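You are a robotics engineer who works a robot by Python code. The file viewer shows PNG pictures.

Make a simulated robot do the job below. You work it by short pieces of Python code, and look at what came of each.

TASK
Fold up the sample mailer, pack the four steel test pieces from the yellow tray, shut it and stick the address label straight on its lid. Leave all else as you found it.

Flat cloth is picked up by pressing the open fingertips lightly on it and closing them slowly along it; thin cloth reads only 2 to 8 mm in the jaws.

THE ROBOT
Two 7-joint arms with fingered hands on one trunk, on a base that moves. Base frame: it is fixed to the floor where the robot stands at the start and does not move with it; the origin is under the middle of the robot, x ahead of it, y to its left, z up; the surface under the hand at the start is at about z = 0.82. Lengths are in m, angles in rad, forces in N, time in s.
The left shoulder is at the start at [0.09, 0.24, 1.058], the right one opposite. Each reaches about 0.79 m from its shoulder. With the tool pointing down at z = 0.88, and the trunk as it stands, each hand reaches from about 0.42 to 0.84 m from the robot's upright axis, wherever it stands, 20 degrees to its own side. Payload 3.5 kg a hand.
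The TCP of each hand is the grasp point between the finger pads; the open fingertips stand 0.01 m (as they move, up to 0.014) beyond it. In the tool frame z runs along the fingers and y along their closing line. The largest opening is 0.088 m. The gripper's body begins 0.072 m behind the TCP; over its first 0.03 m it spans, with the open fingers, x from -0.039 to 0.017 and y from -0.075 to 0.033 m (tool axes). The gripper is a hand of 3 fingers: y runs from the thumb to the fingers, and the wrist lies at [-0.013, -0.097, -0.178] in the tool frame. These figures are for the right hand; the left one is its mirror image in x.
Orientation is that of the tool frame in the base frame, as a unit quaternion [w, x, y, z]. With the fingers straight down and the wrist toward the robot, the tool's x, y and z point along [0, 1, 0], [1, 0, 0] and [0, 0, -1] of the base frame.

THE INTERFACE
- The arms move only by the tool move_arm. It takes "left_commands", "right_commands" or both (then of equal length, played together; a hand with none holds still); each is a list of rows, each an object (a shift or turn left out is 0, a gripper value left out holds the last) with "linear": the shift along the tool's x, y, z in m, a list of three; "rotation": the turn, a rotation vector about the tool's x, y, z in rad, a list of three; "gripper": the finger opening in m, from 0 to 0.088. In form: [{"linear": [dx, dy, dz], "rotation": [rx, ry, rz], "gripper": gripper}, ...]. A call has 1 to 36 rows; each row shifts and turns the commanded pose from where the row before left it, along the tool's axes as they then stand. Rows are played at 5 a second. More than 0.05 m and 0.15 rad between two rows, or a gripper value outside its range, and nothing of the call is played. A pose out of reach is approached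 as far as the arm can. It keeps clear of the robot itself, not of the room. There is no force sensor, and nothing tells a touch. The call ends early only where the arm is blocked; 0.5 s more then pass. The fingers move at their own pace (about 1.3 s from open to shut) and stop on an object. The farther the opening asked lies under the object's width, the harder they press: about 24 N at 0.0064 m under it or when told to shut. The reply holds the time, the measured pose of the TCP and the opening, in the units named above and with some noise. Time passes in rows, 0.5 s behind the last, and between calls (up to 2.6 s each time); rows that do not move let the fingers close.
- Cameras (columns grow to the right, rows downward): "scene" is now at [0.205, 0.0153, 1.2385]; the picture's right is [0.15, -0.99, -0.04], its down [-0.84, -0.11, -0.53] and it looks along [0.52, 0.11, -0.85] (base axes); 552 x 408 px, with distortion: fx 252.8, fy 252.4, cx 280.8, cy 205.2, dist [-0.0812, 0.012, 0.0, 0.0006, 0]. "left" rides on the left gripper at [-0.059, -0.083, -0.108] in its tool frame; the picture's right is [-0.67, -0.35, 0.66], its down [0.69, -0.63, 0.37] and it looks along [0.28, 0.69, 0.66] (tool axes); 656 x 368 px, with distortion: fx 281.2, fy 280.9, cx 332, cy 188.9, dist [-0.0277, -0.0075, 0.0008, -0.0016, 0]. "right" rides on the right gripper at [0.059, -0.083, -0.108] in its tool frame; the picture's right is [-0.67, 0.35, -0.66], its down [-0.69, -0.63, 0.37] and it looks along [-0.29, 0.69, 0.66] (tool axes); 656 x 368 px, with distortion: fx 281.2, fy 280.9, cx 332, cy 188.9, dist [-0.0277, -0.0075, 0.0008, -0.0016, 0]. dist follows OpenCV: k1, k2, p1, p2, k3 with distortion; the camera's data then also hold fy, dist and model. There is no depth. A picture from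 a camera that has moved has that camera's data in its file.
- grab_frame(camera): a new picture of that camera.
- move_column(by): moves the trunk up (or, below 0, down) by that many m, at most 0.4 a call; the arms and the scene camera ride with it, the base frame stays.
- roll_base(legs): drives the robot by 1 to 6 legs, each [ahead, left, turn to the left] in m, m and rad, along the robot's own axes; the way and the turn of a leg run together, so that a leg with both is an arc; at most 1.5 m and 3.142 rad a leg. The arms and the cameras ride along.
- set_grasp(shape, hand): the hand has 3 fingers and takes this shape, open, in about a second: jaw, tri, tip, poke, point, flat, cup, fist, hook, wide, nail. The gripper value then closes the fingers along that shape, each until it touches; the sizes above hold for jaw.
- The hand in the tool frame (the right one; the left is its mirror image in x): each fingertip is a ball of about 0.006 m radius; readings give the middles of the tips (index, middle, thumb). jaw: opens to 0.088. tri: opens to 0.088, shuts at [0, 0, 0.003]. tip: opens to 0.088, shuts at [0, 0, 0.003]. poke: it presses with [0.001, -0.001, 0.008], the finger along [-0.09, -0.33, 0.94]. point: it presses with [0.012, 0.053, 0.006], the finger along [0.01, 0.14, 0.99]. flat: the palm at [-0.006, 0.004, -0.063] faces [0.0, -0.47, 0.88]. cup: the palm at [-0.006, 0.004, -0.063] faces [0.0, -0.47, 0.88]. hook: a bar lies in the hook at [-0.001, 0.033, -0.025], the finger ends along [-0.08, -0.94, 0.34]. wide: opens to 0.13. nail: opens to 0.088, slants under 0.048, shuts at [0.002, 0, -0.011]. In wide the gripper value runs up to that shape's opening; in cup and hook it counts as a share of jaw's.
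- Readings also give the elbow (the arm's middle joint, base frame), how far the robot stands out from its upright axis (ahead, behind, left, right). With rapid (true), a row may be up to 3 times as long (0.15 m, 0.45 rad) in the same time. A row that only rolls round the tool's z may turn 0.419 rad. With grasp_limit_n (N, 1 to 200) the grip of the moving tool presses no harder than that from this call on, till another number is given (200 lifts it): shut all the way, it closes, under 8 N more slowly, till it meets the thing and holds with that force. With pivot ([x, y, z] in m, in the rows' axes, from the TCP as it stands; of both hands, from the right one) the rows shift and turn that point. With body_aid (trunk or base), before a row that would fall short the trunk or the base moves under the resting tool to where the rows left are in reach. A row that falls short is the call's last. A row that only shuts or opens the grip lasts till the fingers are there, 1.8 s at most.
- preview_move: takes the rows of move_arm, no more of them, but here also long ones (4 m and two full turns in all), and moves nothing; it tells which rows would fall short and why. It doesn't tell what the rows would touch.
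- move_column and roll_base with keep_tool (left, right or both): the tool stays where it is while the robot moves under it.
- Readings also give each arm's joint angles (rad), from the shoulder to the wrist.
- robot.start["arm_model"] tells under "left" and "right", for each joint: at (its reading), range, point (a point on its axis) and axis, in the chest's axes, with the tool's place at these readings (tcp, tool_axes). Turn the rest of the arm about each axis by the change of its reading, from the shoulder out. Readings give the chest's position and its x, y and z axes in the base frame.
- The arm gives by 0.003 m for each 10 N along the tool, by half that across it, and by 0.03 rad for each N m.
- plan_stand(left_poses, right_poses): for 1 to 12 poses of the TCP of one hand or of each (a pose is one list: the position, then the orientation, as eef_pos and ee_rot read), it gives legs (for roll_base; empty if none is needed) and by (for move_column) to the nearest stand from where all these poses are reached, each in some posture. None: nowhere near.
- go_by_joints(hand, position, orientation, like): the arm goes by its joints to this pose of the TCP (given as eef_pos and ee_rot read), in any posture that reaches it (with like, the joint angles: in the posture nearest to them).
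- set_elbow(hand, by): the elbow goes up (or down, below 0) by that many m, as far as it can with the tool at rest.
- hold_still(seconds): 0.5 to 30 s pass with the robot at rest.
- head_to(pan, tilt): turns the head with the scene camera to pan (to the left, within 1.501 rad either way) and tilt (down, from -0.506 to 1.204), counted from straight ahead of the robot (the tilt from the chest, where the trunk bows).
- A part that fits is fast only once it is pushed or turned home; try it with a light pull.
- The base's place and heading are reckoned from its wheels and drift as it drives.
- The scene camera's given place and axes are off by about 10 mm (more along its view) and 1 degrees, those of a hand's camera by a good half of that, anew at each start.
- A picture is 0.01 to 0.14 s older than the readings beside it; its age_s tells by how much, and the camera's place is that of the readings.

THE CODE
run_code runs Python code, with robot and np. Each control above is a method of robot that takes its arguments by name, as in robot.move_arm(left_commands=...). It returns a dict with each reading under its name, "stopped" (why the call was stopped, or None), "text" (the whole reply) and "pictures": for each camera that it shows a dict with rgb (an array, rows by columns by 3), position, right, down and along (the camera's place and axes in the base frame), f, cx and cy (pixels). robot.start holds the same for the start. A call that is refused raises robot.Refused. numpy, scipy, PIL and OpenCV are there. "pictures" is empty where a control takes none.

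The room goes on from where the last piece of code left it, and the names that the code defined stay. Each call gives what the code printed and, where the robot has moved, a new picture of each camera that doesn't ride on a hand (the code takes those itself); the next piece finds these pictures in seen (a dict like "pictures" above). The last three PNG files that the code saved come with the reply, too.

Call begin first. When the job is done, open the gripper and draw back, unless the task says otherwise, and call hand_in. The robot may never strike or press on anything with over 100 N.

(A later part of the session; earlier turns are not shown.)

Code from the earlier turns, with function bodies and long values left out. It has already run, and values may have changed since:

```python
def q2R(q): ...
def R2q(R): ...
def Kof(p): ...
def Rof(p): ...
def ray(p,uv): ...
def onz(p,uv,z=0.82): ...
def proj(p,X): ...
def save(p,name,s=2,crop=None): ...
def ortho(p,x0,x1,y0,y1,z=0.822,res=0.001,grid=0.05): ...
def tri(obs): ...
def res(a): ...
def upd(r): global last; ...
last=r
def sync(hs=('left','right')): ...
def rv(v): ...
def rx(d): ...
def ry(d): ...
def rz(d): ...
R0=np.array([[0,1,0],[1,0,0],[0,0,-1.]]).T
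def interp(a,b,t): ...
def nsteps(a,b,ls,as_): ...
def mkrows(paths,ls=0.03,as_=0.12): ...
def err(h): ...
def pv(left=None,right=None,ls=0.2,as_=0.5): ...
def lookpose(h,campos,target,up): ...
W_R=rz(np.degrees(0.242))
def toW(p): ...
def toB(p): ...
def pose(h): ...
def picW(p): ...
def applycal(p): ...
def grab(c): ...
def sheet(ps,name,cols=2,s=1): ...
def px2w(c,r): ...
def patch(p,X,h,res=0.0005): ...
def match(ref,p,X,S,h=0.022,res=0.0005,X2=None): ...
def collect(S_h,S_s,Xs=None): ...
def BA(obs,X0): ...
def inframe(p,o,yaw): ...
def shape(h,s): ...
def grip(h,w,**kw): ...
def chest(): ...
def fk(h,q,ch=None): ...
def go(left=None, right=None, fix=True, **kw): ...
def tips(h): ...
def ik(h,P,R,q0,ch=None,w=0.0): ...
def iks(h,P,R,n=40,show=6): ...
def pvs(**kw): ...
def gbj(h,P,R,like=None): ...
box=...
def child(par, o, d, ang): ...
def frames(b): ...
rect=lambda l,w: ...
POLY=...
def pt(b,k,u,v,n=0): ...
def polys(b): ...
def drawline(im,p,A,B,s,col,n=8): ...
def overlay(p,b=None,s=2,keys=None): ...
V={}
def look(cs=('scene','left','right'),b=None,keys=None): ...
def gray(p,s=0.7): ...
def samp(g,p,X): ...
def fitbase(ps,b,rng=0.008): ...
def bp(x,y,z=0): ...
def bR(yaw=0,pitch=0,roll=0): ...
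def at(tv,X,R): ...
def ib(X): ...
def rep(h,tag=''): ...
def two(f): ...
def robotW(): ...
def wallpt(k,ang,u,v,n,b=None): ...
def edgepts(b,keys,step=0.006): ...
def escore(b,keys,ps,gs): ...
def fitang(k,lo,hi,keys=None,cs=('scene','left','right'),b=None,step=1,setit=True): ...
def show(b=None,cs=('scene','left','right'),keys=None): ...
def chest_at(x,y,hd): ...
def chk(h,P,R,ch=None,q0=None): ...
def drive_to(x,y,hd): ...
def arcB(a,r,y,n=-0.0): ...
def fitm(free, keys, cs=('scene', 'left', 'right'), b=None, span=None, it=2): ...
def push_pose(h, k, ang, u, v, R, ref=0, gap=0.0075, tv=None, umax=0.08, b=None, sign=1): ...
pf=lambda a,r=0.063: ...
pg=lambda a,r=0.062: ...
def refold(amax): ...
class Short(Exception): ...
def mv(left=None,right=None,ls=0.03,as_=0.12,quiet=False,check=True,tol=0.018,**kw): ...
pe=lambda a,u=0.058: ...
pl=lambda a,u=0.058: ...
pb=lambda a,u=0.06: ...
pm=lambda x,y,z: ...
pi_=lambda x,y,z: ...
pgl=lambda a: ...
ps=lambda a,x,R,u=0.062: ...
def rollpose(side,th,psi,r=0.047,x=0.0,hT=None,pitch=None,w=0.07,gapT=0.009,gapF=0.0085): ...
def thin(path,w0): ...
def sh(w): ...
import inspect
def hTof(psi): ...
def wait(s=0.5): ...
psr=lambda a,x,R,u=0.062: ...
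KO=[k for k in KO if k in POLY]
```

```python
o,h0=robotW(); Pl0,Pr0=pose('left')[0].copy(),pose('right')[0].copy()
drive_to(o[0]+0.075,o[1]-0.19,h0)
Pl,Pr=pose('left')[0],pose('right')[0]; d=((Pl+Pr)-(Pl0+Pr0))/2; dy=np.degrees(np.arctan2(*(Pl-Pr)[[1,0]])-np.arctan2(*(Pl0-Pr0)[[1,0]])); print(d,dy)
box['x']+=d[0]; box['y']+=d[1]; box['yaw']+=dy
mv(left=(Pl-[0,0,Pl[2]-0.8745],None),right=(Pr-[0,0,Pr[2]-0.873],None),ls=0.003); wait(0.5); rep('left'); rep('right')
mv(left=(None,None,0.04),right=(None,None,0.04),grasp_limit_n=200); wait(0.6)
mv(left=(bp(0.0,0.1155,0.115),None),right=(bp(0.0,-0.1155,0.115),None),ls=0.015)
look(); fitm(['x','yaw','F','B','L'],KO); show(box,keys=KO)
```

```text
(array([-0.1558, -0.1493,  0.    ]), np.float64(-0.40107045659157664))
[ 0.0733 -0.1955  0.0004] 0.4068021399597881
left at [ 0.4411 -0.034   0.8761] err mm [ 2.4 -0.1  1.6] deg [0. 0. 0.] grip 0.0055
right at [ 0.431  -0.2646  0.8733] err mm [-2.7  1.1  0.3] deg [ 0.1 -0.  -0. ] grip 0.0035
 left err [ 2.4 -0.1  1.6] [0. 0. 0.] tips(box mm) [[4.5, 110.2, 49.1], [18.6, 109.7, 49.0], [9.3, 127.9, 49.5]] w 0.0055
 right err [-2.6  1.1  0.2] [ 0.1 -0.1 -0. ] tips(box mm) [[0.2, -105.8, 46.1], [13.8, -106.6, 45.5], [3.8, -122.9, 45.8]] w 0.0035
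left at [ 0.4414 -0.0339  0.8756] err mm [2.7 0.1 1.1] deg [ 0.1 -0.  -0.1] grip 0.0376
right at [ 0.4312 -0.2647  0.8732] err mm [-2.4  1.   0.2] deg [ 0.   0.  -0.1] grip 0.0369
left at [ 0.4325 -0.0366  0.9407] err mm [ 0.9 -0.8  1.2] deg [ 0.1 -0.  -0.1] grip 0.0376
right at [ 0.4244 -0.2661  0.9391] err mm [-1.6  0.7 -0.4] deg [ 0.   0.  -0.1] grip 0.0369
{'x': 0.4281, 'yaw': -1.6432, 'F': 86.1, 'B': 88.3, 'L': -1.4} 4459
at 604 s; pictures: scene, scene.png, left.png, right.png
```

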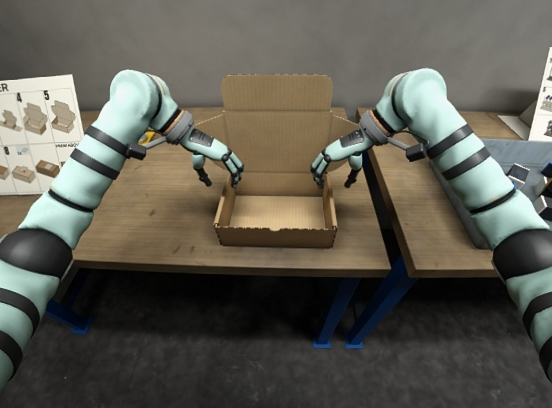

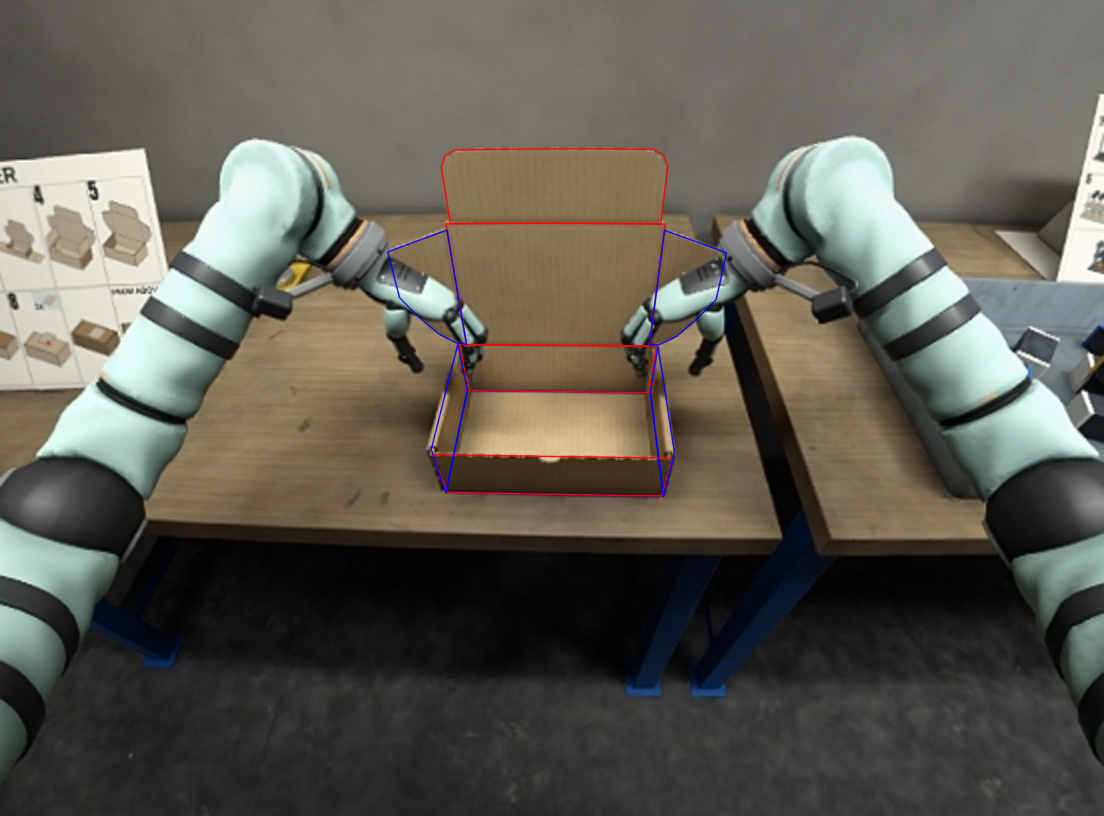

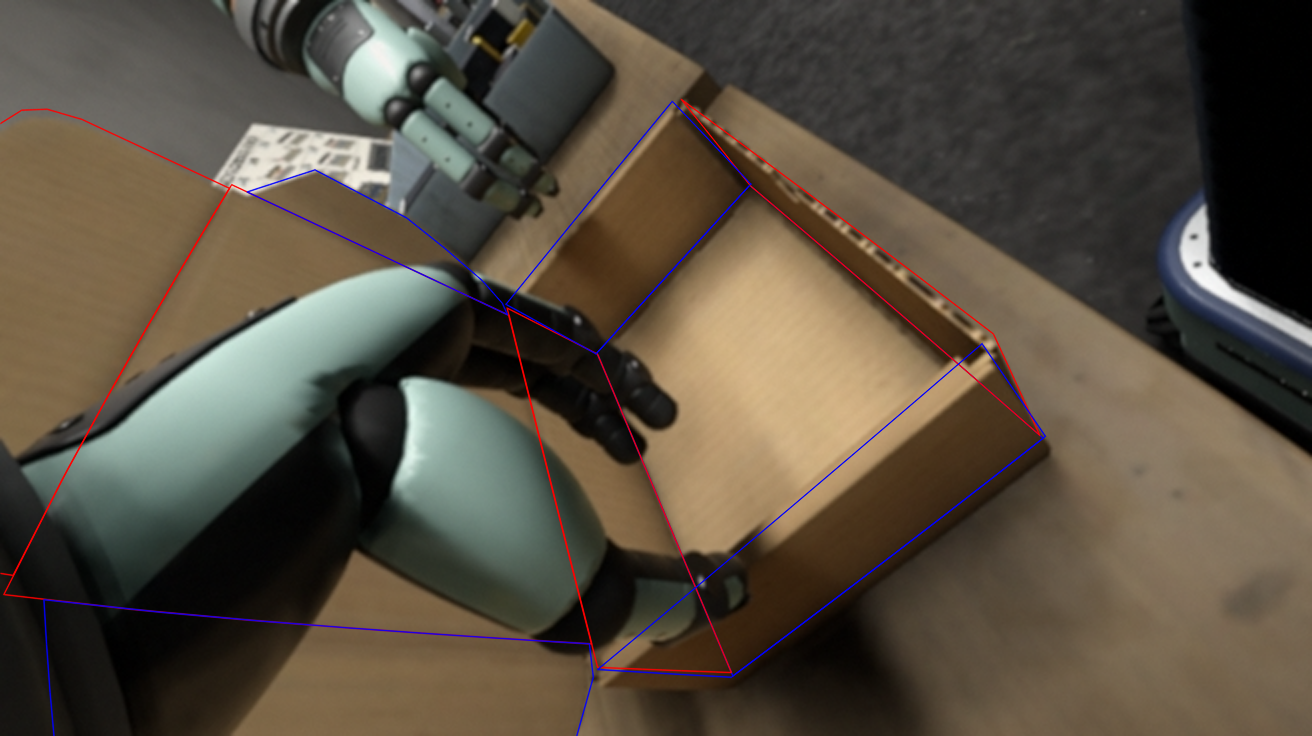

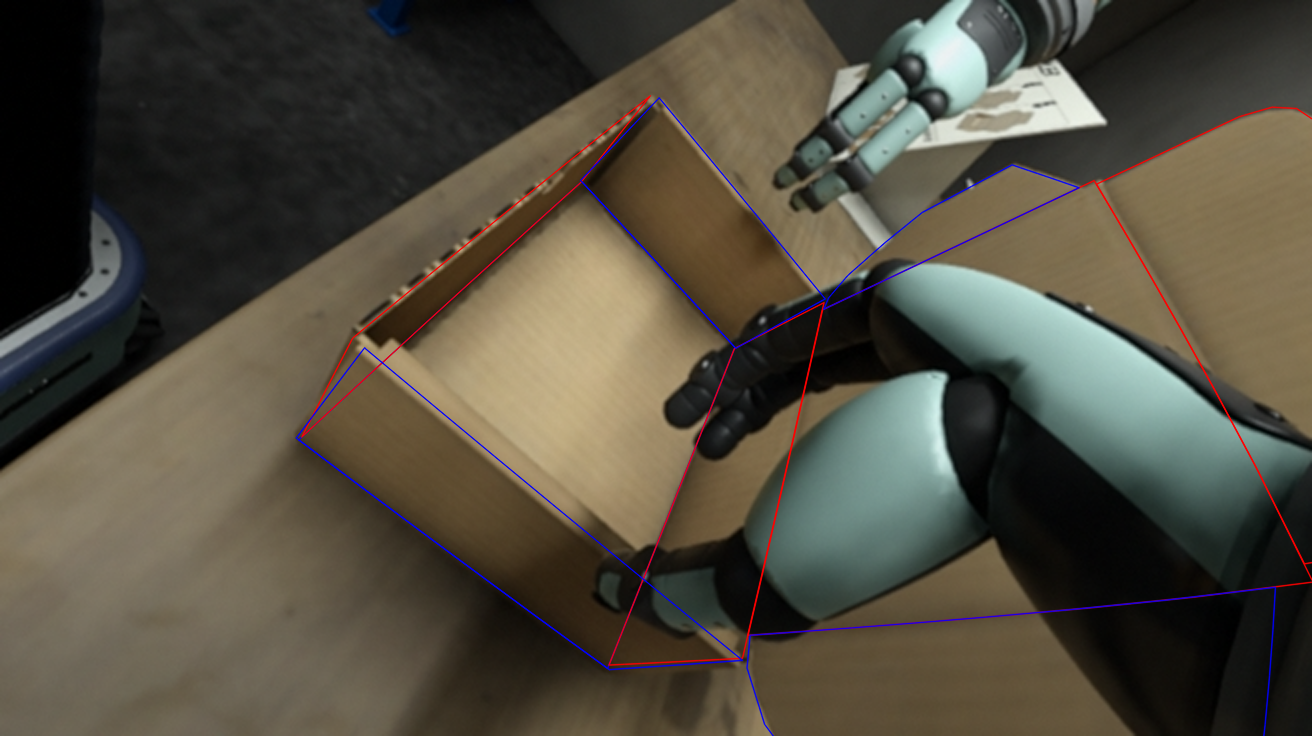

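```python
box['y']=-0.150
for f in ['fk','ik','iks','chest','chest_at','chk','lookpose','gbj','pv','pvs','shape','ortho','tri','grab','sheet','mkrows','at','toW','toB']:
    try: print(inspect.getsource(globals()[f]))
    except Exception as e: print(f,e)
print(last['text'])
print([ (j['range']) for j in robot.start['arm_model']['right']['joints']] if 'joints' in robot.start['arm_model']['right'] else robot.start['arm_model']['right'])
```

```text
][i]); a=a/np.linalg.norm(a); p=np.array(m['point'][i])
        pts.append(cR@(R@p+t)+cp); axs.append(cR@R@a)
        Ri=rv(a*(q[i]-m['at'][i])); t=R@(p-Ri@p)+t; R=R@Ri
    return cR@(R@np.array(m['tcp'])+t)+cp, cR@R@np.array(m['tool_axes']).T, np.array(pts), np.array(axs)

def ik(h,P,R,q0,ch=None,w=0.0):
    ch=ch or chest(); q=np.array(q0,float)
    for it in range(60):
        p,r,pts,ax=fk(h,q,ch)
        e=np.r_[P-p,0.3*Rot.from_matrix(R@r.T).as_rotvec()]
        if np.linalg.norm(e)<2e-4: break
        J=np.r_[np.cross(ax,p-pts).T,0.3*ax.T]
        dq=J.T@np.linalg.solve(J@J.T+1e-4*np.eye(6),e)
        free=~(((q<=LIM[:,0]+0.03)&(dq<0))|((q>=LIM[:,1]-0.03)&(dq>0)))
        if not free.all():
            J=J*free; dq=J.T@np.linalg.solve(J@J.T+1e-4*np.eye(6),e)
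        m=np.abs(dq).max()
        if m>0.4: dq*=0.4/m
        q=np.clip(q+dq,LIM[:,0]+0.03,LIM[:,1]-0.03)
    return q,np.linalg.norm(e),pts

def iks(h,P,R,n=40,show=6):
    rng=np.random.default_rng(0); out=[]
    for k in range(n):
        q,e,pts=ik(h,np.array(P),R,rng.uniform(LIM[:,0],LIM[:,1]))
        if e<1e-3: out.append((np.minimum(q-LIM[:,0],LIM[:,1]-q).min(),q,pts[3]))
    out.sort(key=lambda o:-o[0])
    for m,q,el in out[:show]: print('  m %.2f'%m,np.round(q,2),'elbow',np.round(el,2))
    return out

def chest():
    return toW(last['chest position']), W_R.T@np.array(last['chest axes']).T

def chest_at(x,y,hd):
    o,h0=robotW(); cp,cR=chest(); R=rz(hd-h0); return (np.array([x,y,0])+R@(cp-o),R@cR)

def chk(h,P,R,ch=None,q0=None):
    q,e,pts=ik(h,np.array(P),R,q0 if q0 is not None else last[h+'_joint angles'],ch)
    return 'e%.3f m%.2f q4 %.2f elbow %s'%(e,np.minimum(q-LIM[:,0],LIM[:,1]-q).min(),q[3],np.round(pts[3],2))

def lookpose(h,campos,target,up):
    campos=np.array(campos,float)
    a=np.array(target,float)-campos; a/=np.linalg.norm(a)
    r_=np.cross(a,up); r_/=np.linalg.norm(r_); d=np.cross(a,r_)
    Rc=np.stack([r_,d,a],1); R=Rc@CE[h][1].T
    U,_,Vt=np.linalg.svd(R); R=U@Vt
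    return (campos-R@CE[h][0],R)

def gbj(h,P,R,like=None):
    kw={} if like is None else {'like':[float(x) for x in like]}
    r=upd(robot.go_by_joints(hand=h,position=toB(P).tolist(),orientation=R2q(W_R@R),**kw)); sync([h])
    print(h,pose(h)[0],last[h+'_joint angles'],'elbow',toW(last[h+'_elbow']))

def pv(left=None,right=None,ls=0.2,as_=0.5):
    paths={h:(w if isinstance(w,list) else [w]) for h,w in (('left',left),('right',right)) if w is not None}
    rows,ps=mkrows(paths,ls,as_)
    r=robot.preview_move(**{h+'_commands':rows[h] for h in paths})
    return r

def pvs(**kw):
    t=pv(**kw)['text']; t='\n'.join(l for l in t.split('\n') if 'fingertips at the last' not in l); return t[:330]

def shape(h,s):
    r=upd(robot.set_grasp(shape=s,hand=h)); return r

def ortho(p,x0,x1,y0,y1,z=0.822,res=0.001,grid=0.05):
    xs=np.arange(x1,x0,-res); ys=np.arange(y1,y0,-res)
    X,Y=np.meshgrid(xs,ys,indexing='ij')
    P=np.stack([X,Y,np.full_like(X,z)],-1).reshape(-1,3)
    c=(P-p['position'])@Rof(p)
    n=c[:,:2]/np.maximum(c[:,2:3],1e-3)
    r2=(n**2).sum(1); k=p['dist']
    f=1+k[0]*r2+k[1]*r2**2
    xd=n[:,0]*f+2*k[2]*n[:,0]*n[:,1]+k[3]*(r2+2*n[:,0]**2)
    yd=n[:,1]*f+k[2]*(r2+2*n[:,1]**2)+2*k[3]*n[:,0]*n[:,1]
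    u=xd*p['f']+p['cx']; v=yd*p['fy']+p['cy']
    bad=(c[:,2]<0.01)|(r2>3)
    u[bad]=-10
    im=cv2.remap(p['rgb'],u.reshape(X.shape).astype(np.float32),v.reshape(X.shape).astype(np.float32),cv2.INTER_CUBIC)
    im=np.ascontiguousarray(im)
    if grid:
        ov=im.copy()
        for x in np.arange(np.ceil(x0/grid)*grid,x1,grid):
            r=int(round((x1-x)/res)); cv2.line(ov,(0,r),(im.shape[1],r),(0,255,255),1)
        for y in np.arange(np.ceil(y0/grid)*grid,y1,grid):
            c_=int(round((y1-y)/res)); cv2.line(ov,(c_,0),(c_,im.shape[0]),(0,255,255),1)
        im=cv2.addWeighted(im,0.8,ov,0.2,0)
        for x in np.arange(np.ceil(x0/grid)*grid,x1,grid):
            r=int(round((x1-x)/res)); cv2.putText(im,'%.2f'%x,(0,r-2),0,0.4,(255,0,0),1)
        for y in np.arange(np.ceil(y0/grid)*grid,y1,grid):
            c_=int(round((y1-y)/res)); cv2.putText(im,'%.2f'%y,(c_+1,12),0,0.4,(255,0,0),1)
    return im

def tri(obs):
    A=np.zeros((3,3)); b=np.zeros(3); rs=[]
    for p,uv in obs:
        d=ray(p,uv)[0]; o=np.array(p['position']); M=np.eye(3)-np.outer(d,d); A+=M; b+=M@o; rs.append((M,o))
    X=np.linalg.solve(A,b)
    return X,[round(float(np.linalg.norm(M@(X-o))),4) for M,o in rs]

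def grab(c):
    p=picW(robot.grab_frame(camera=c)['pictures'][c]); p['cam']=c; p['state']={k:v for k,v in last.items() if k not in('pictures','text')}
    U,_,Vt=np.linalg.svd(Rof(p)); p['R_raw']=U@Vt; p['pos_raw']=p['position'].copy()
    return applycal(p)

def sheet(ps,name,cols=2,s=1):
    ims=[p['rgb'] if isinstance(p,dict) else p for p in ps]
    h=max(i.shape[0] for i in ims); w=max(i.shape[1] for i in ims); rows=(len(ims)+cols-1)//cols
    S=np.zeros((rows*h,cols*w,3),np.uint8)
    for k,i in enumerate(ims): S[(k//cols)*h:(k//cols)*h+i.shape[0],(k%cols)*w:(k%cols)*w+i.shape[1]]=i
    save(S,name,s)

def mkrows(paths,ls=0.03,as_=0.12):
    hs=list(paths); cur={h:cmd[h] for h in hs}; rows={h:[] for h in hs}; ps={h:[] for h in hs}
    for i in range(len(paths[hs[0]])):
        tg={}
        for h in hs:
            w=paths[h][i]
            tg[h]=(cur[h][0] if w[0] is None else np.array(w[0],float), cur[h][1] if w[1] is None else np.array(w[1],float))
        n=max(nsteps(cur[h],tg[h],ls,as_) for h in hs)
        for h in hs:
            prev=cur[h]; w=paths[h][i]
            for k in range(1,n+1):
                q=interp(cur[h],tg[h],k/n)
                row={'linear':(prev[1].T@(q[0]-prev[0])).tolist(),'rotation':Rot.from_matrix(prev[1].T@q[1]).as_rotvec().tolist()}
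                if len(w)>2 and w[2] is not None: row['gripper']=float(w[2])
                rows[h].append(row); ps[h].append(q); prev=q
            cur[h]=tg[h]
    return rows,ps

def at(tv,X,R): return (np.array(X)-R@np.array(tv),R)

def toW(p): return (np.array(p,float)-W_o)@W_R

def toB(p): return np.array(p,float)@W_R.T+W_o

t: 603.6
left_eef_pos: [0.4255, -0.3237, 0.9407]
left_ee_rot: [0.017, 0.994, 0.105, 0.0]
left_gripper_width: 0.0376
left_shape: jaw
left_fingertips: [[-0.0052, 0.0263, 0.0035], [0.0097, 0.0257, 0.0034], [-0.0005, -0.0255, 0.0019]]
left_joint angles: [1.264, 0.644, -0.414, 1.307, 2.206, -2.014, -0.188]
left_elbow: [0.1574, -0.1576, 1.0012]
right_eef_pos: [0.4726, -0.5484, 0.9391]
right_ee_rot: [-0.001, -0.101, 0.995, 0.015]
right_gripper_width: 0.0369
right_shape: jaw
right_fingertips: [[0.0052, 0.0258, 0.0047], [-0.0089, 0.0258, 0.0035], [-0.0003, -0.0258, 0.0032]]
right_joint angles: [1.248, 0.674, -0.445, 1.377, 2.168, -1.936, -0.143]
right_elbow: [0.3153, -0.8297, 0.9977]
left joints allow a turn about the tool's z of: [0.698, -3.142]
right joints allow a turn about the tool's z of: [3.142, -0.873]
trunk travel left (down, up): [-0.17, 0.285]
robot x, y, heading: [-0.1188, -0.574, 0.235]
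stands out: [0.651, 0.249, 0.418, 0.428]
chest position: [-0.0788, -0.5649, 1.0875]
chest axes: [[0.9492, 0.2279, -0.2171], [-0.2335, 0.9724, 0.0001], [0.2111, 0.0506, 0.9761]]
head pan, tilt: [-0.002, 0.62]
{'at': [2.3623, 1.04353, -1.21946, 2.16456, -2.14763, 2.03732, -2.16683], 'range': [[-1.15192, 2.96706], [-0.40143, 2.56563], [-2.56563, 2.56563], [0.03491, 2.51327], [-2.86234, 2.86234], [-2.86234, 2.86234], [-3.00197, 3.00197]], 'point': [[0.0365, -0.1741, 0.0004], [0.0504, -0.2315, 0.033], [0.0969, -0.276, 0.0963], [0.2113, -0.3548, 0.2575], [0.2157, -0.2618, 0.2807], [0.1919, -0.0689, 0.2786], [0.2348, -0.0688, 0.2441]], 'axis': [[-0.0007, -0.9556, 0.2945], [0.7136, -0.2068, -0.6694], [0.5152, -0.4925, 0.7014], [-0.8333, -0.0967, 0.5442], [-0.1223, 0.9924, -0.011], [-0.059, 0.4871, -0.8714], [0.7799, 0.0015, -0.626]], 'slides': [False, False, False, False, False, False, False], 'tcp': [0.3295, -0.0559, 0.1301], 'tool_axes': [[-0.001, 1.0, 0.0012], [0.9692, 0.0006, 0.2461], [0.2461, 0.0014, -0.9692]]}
at 604 s; pictures: none, as the robot has not moved
```

```python
def wR(yaw=0,pitch=0,roll=0): return rz(yaw)@ry(-pitch)@rx(roll)@R0
def rel(x,y,z):
    o,h0=robotW(); return o+rz(h0)@np.array([x,y,0])+[0,0,z]
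go(left=[(bp(-0.06,0.13,0.15),bR(-75,5)),(rel(0.40,0.2,0.97),wR(-40,15))],right=[(bp(-0.06,-0.13,0.15),bR(75,5)),(rel(0.40,-0.2,0.97),wR(40,15))])
print(last['left_joint angles'],last['right_joint angles'],last['stands out'])
upd(robot.move_column(by=0.12)); sync(); print(chest(), pose('left')[0],pose('right')[0])
drive_to(-0.03,0.22,0)
upd(robot.head_to(pan=0.1,tilt=0.62)); print(last['stands out'])
look(('scene',))
```

```text
Traceback (most recent call last):
  File "code95", line 4, in <module>
    go(left=[(bp(-0.06,0.13,0.15),bR(-75,5)),(rel(0.40,0.2,0.97),wR(-40,15))],right=[(bp(-0.06,-0.13,0.15),bR(75,5)),(rel(0.40,-0.2,0.97),wR(40,15))])
    ~~^^^^^^^^^^^^^^^^^^^^^^^^^^^^^^^^^^^^^^^^^^^^^^^^^^^^^^^^^^^^^^^^^^^^^^^^^^^^^^^^^^^^^^^^^^^^^^^^^^^^^^^^^^^^^^^^^^^^^^^^^^^^^^^^^^^^^^^^^^^^^^^^
  File "code18", line 6, in go
    ok=mv(left=left,right=right,quiet=True,**kw)
  File "code54", line 13, in mv
    if 'fall short' in t: raise Short('PREVIEW (%d rows): '%len(idx)+'\n'.join(l for l in t.split('\n') if 'fingertips at the last' not in l)[:500])
                          ^^^^^^^^^^^^^^^^^^^^^^^^^^^^^^^^^^^^^^^^^^^^^^^^^^^^^^^^^^^^^^^^^^^^^^^^^^^^^^^^^^^^^^^^^^^^^^^^^^^^^^^^^^^^^^^^^^^^^^^^^^
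Short: PREVIEW (9 rows): left hand would fall short: row 9 (row 9: joint 4 at its end (1 is at the shoulder); short by 0.01 m and 0.052 rad; another posture of the arm reaches the last pose; with body_aid the robot looks for a place from which the rows are in reach)
at 604 s; pictures: scene
```

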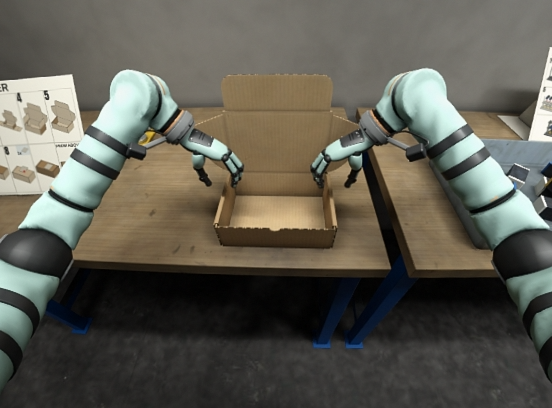

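```python
go(left=[(bp(-0.06,0.13,0.15),bR(-75,5)),(rel(0.46,0.2,0.97),wR(-50,10))],right=[(bp(-0.06,-0.13,0.15),bR(75,5)),(rel(0.46,-0.2,0.97),wR(50,10))])
print(last['left_joint angles'],last['right_joint angles'],last['stands out'])
upd(robot.move_column(by=0.12)); sync(); print(chest(), pose('left')[0],pose('right')[0],last['stands out'])
drive_to(-0.15,0.25,0)
drive_to(-0.05,0.25,0)
upd(robot.head_to(pan=0.1,tilt=0.62)); print(last['stands out'])
look(('scene',))
```

```text
left at [0.309  0.0475 0.9683] err mm [ 3.5 -0.1 -1.7] deg [-0.  0. -0.] grip 0.0376
right at [ 0.3044 -0.3527  0.9685] err mm [ 1.7 -0.3 -1.5] deg [-0.  -0.3 -0. ] grip 0.0373
[0.691, 1.066, -0.038, 2.236, 1.885, -1.625, 0.567] [0.686, 1.1, -0.054, 2.243, 1.883, -1.574, 0.539] [0.506, 0.249, 0.56, 0.565]
(array([-0.1586, -0.1506,  1.2133]), array([[ 0.997 ,  0.0063,  0.077 ],
       [-0.0063,  1.    , -0.0005],
       [-0.077 ,  0.    ,  0.997 ]])) [0.3101 0.0465 1.0872] [ 0.3038 -0.3516  1.0882] [0.506, 0.249, 0.576, 0.576]
(array([-0.1478,  0.2555,  0.    ]), np.float64(-0.8021409131831516))
(array([-0.0501,  0.2537,  0.    ]), np.float64(-0.05729577951308237))
[0.505, 0.249, 0.576, 0.577]
at 615 s; pictures: scene, scene.png
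```

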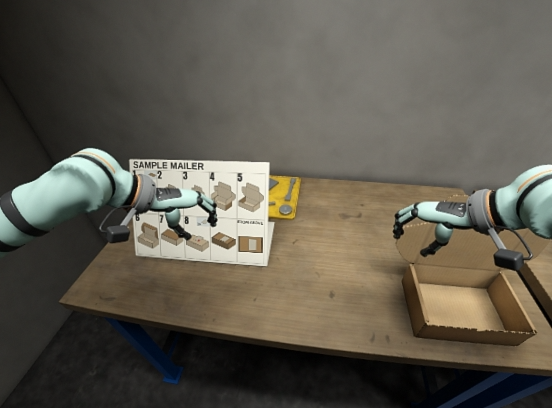

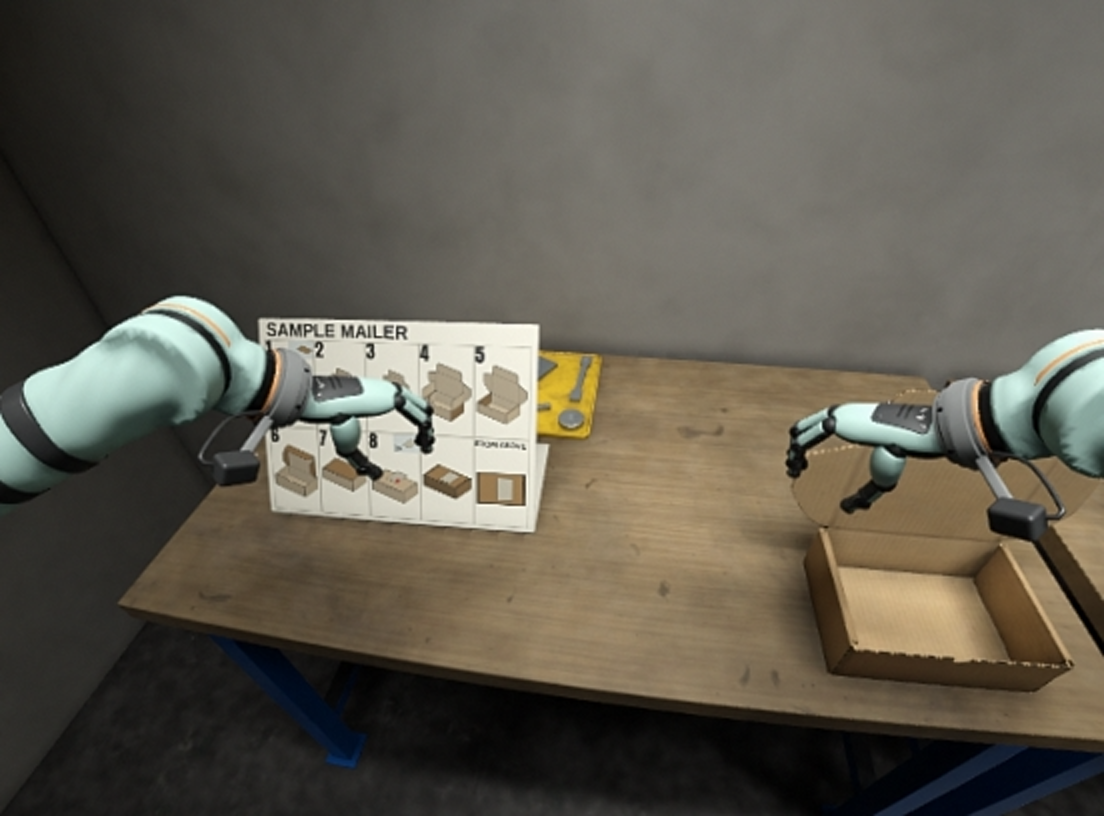

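```python
p=V['scene']
print('foot',onz(p,(172,378),0.0),'corner',onz(p,(60,301),0.822),'card',onz(p,(267,265),0.822),onz(p,(136,257),0.822))
upd(robot.head_to(pan=0.0,tilt=1.2)); look(('scene','left','right')); print(V['scene']['position'],robotW())
```

```text
foot [[0.3921 0.8621 0.    ]] corner [[0.3458 0.9082 0.822 ]] card [[0.5342 0.3512 0.822 ]] [[0.5204 0.7676 0.822 ]]
[0.0449 0.2412 1.3852] (array([-0.05  ,  0.2537,  0.    ]), np.float64(-0.05729577951308237))
at 616 s; pictures: scene, scene.png, left.png, right.png
```

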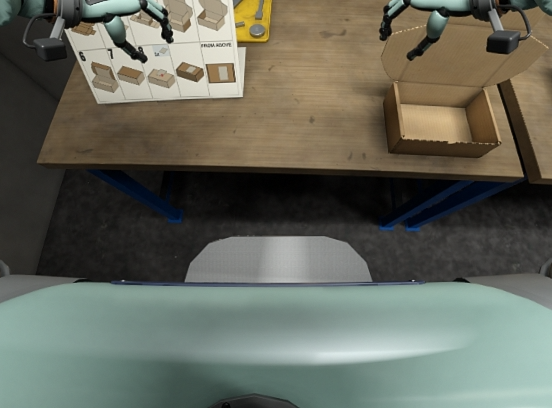

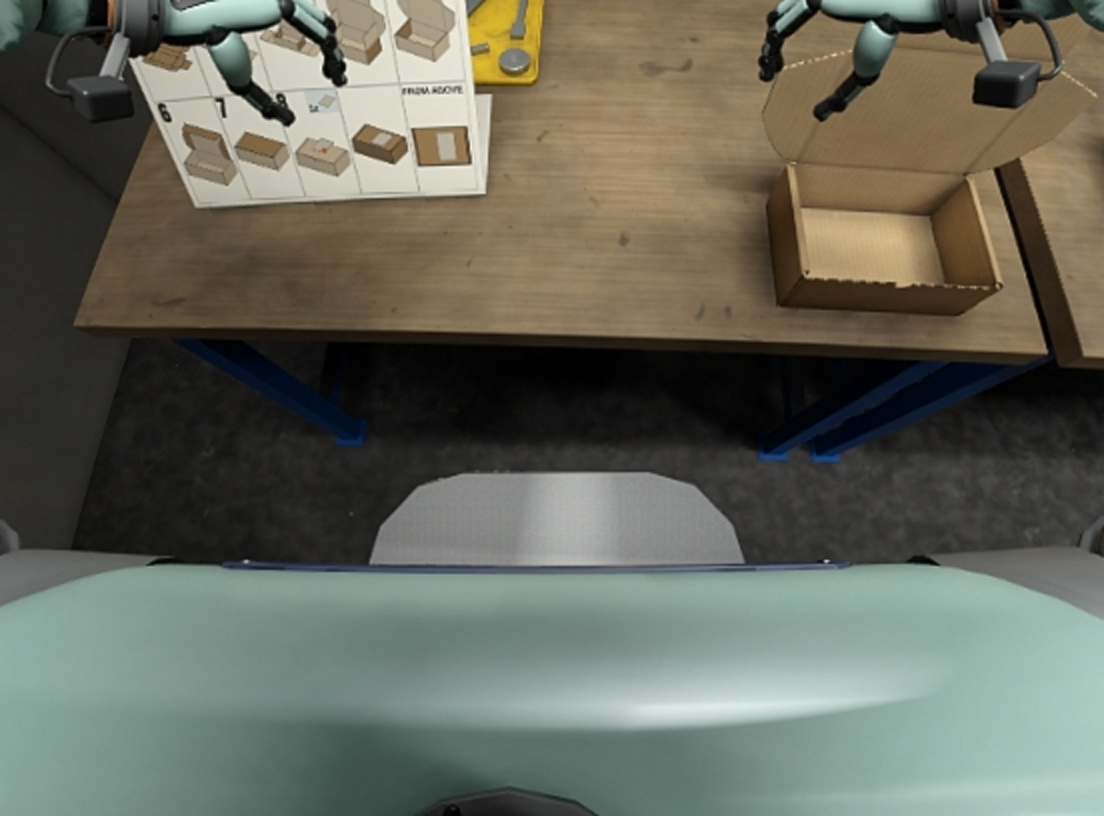

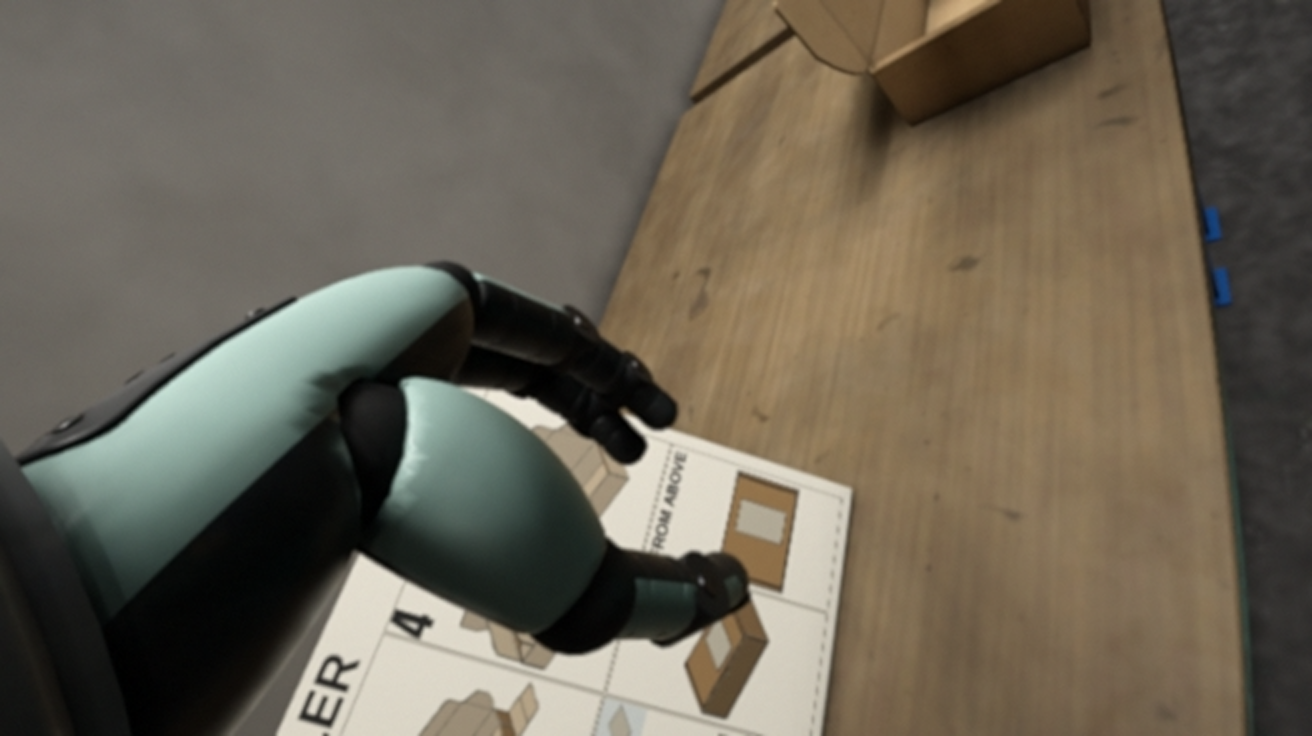

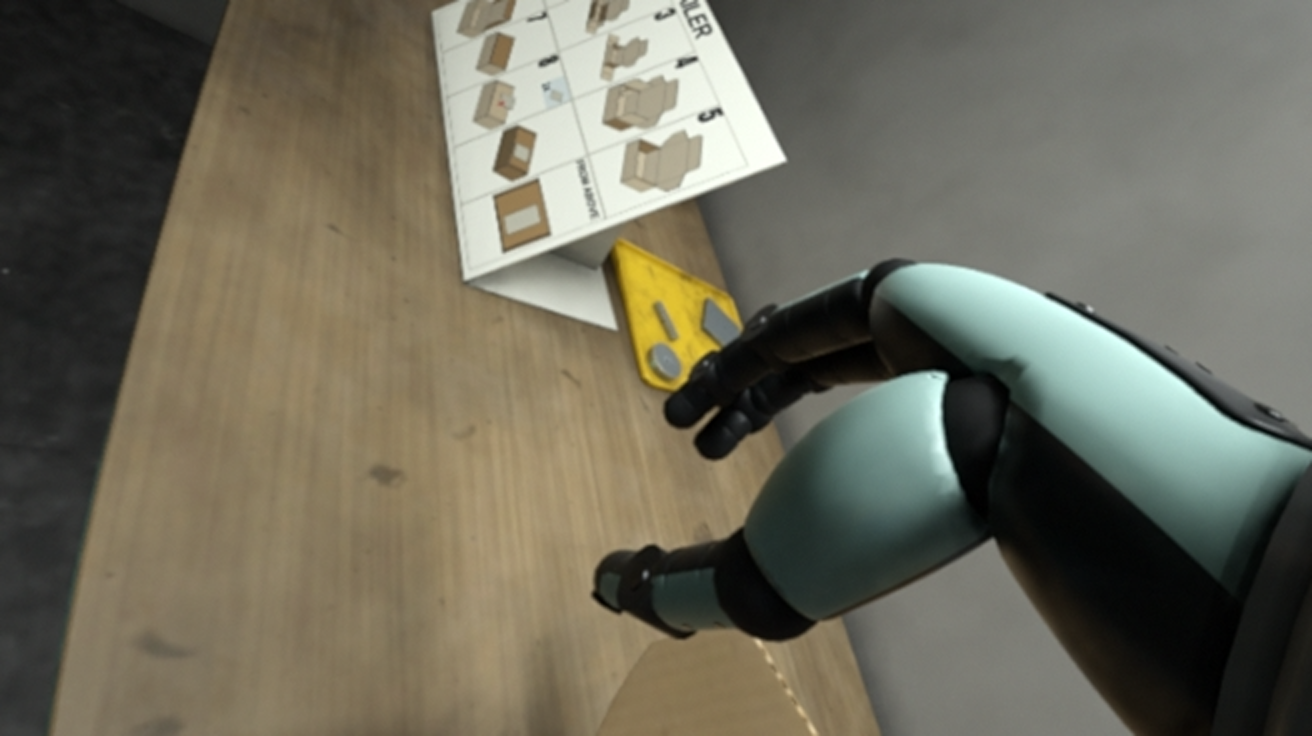

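```python
S0=V['scene']; SS=[]
for pan in (0.9,-0.9):
    upd(robot.head_to(pan=pan,tilt=1.2)); SS.append(grab('scene')); print(SS[-1]['position'])
save(SS[0],'a.png'); save(SS[1],'b.png')
```

```text
[0.0286 0.2976 1.3865]
[0.0111 0.1934 1.3878]
at 620 s; pictures: scene, a.png, b.png
```

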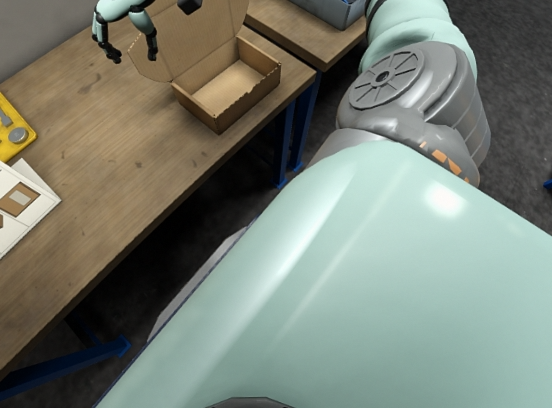

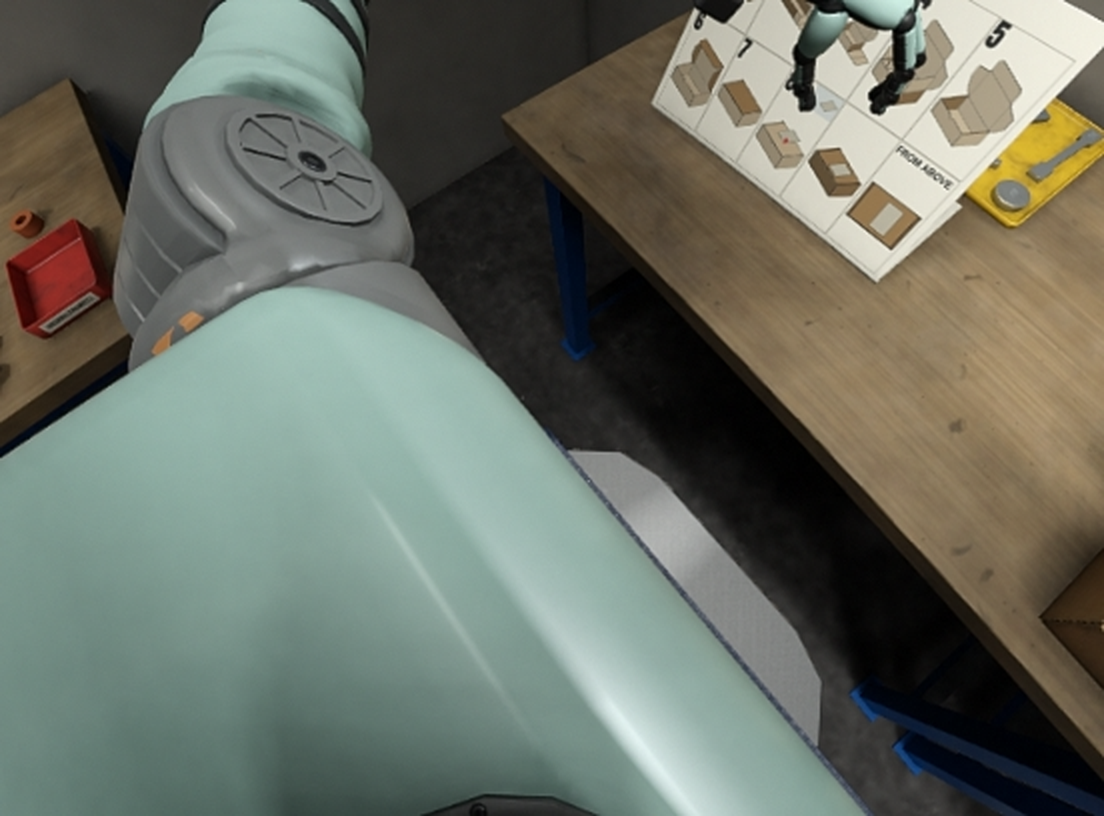

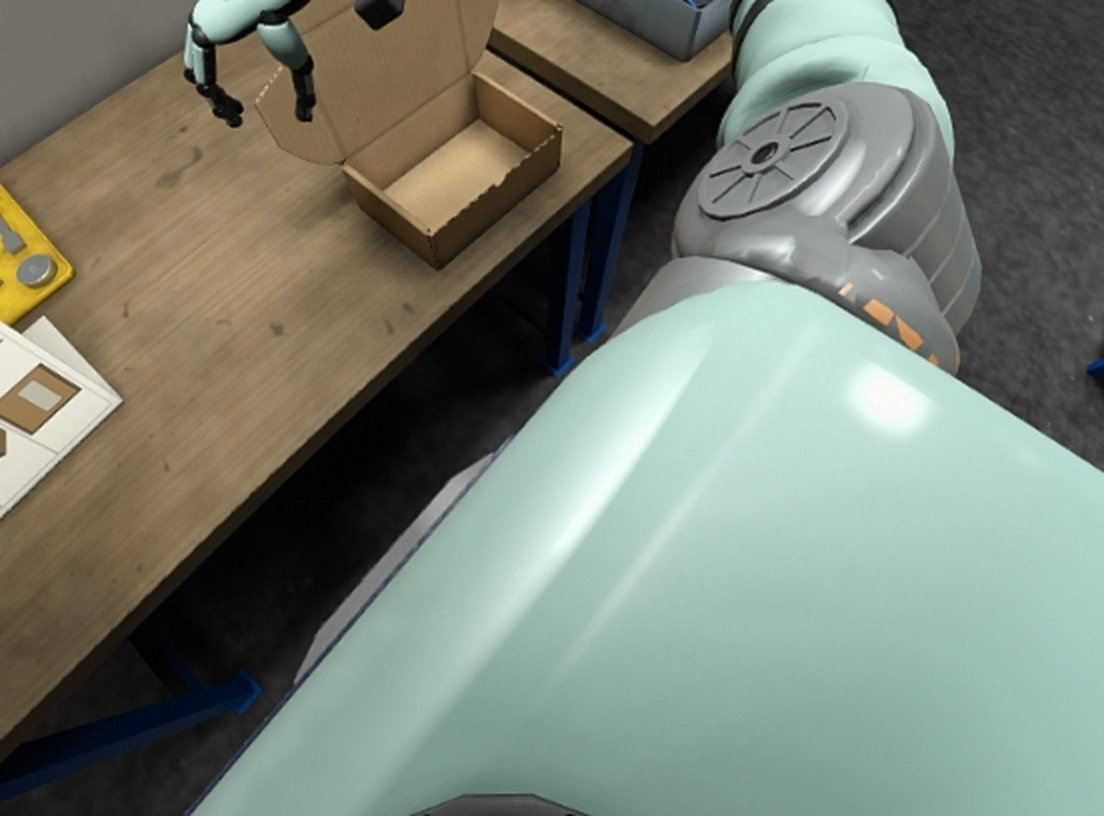

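```python
o,h0=robotW()
for obs in ([(S0,(231.5,236.5)),(SS[0],(333,240.5)),(SS[1],(157.5,316.5))],[(S0,(327.5,236)),(SS[0],(398.5,316)),(SS[1],(226,239))],[(S0,(207.5,243.5)),(SS[0],(311,226.5))],[(S0,(347.5,242.5)),(SS[0],(410.5,342.5))]):
    X,r=tri(obs); print(np.round(X-o,3),r)
print('side bench',[np.round(onz(SS[0],uv,0.82)[0],2) for uv in [(35,40),(62,125),(0,213),(0,60)]],'wall',np.round(onz(SS[0],(205,103),0)[0],2),np.round(onz(SS[0],(255,76),0)[0],2))
print('bench edge',[np.round(onz(S0,uv,0.822)[0],3) for uv in [(38,162.5),(280,168),(523,176.5)]])
print(robot.plan_stand(right_poses=[list(toB([0.93,0.42,0.83]))+R2q(W_R@wR(60))]))
```

```text
[0.164 0.069 0.995] [0.0003, 0.002, 0.0023]
[ 0.169 -0.082  0.969] [0.0036, 0.0021, 0.0023]
[0.154 0.108 0.993] [0.0007, 0.0007]
[ 0.158 -0.118  0.969] [0.0002, 0.0002]
side bench [array([-0.2 ,  1.65,  0.82]), array([-0.25,  1.12,  0.82]), array([-0.52,  0.97,  0.82]), array([-0.36,  1.66,  0.82])] wall [0.31 1.68 0.  ] [0.72 1.63 0.  ]
bench edge [array([0.342, 0.907, 0.822]), array([0.314, 0.25 , 0.822]), array([ 0.293, -0.376,  0.822])]
{'stopped': None, 'text': 'legs: [[0.225, 0.15, 0.0], [0.0, 0.0, 1.047]]\nby: -0.1', 'legs': [[0.225, 0.15, 0.0], [0.0, 0.0, 1.047]], 'by': -0.1, 'pictures': {}}
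at 620 s; pictures: scene
```

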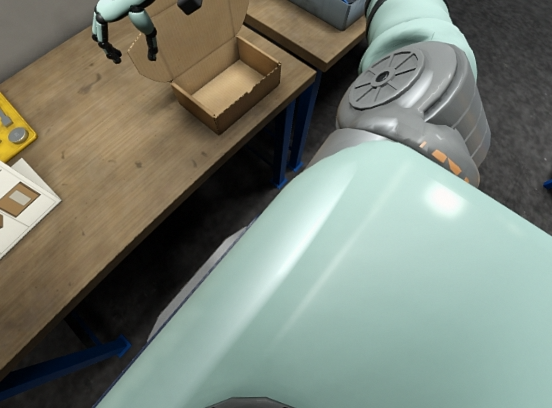

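```python
upd(robot.head_to(pan=0.0,tilt=0.62))
drive_to(-0.30,0.26,62)
upd(robot.move_column(by=-0.09)); sync(); print(chest()[0])
upd(robot.head_to(pan=-1.0,tilt=0.62))
print(pose('right')[0],pose('left')[0])
tg=[(np.array([0.30,0.42,1.0]),wR(80,10)),(np.array([0.43,0.24,1.0]),wR(45,0))]
print(pvs(right=tg))
go(right=tg); print(last['right_joint angles'],toW(last['right_elbow']),chest()[0])
look(('scene','right'))
```

```text
(array([-0.2998,  0.2555,  0.    ]), np.float64(60.44704738630185))
[-0.2905  0.2793  1.1218]
[0.098  0.5569 0.9986] [-0.2464  0.7574  1.0003]
every row is in reach
right at [0.4316 0.2395 0.999 ] err mm [ 1.6 -0.5 -1. ] deg [ 0.  -0.  -0.1] grip 0.0373
[0.962, 2.33, -1.372, 1.693, 2.571, -0.618, -0.216] [0.1292 0.032  1.2795] [-0.2903  0.2803  1.1206]
at 635 s; pictures: scene, scene.png, right.png
```

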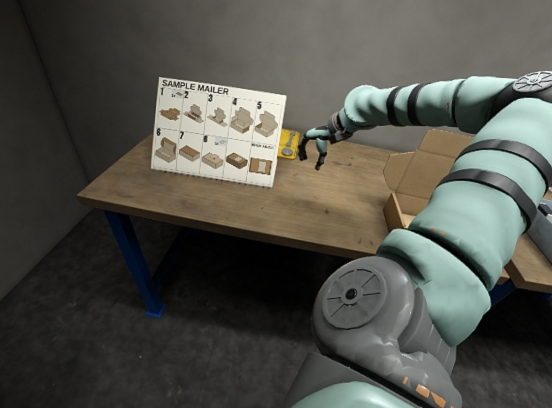

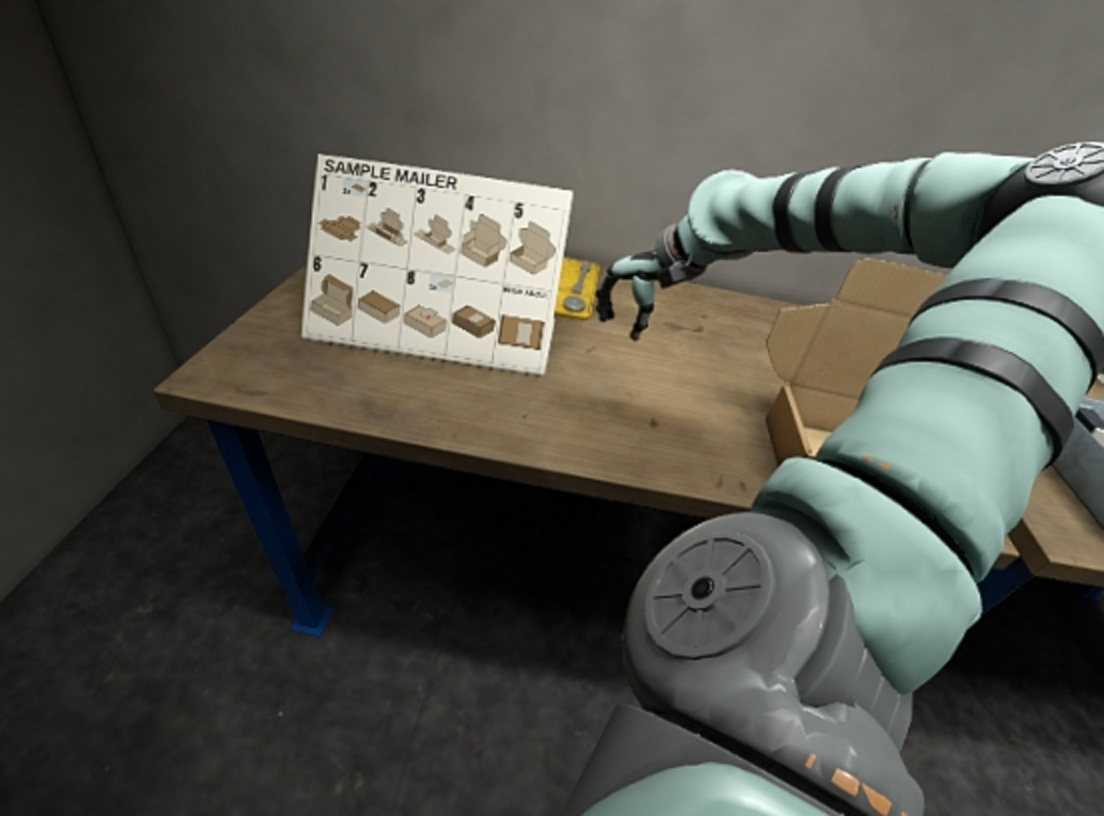

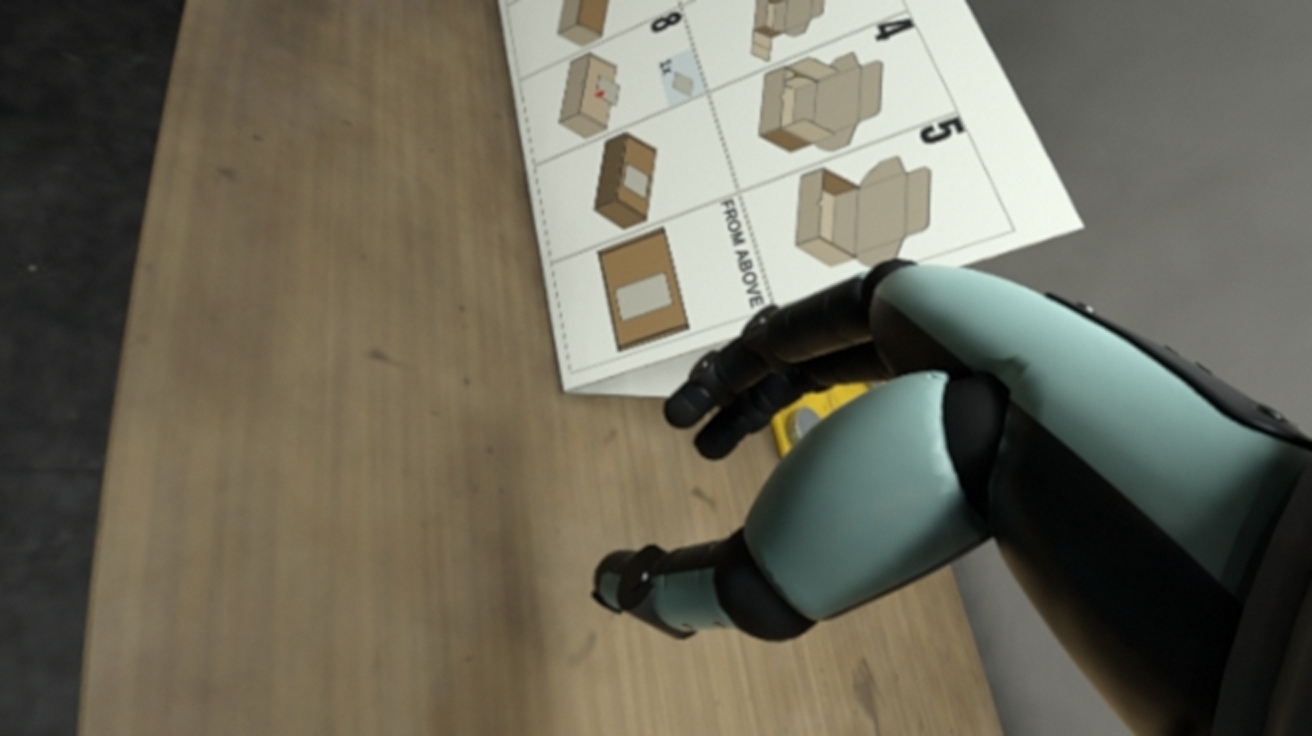

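```python
print(tri([(V['scene'],(272,187.5)),(V['right'],(281.5,195.5))]),tri([(V['scene'],(286.5,95.5)),(V['right'],(541.5,113))]))
print('edge',[np.round(onz(V['right'],uv,0.822)[0],3) for uv in [(93,2),(60,190),(40,366)]], np.round(onz(V['scene'],(78,195),0.822)[0],3))
o,h0=robotW(); drive_to(-0.05,0.26,h0)
look(('scene','right')); print(toW(last['right_elbow']))
```

```text
(array([0.5268, 0.3297, 0.8248]), [0.0016, 0.0016]) (array([0.6667, 0.3256, 1.0881]), [0.0004, 0.0004])
edge [array([0.336, 0.548, 0.822]), array([0.322, 0.333, 0.822]), array([0.313, 0.208, 0.822])] [0.356 0.889 0.822]
(array([-0.0514,  0.2644,  0.    ]), np.float64(59.816793811657945))
[0.3819 0.0362 1.2784]
at 637 s; pictures: scene, scene.png, right.png
```

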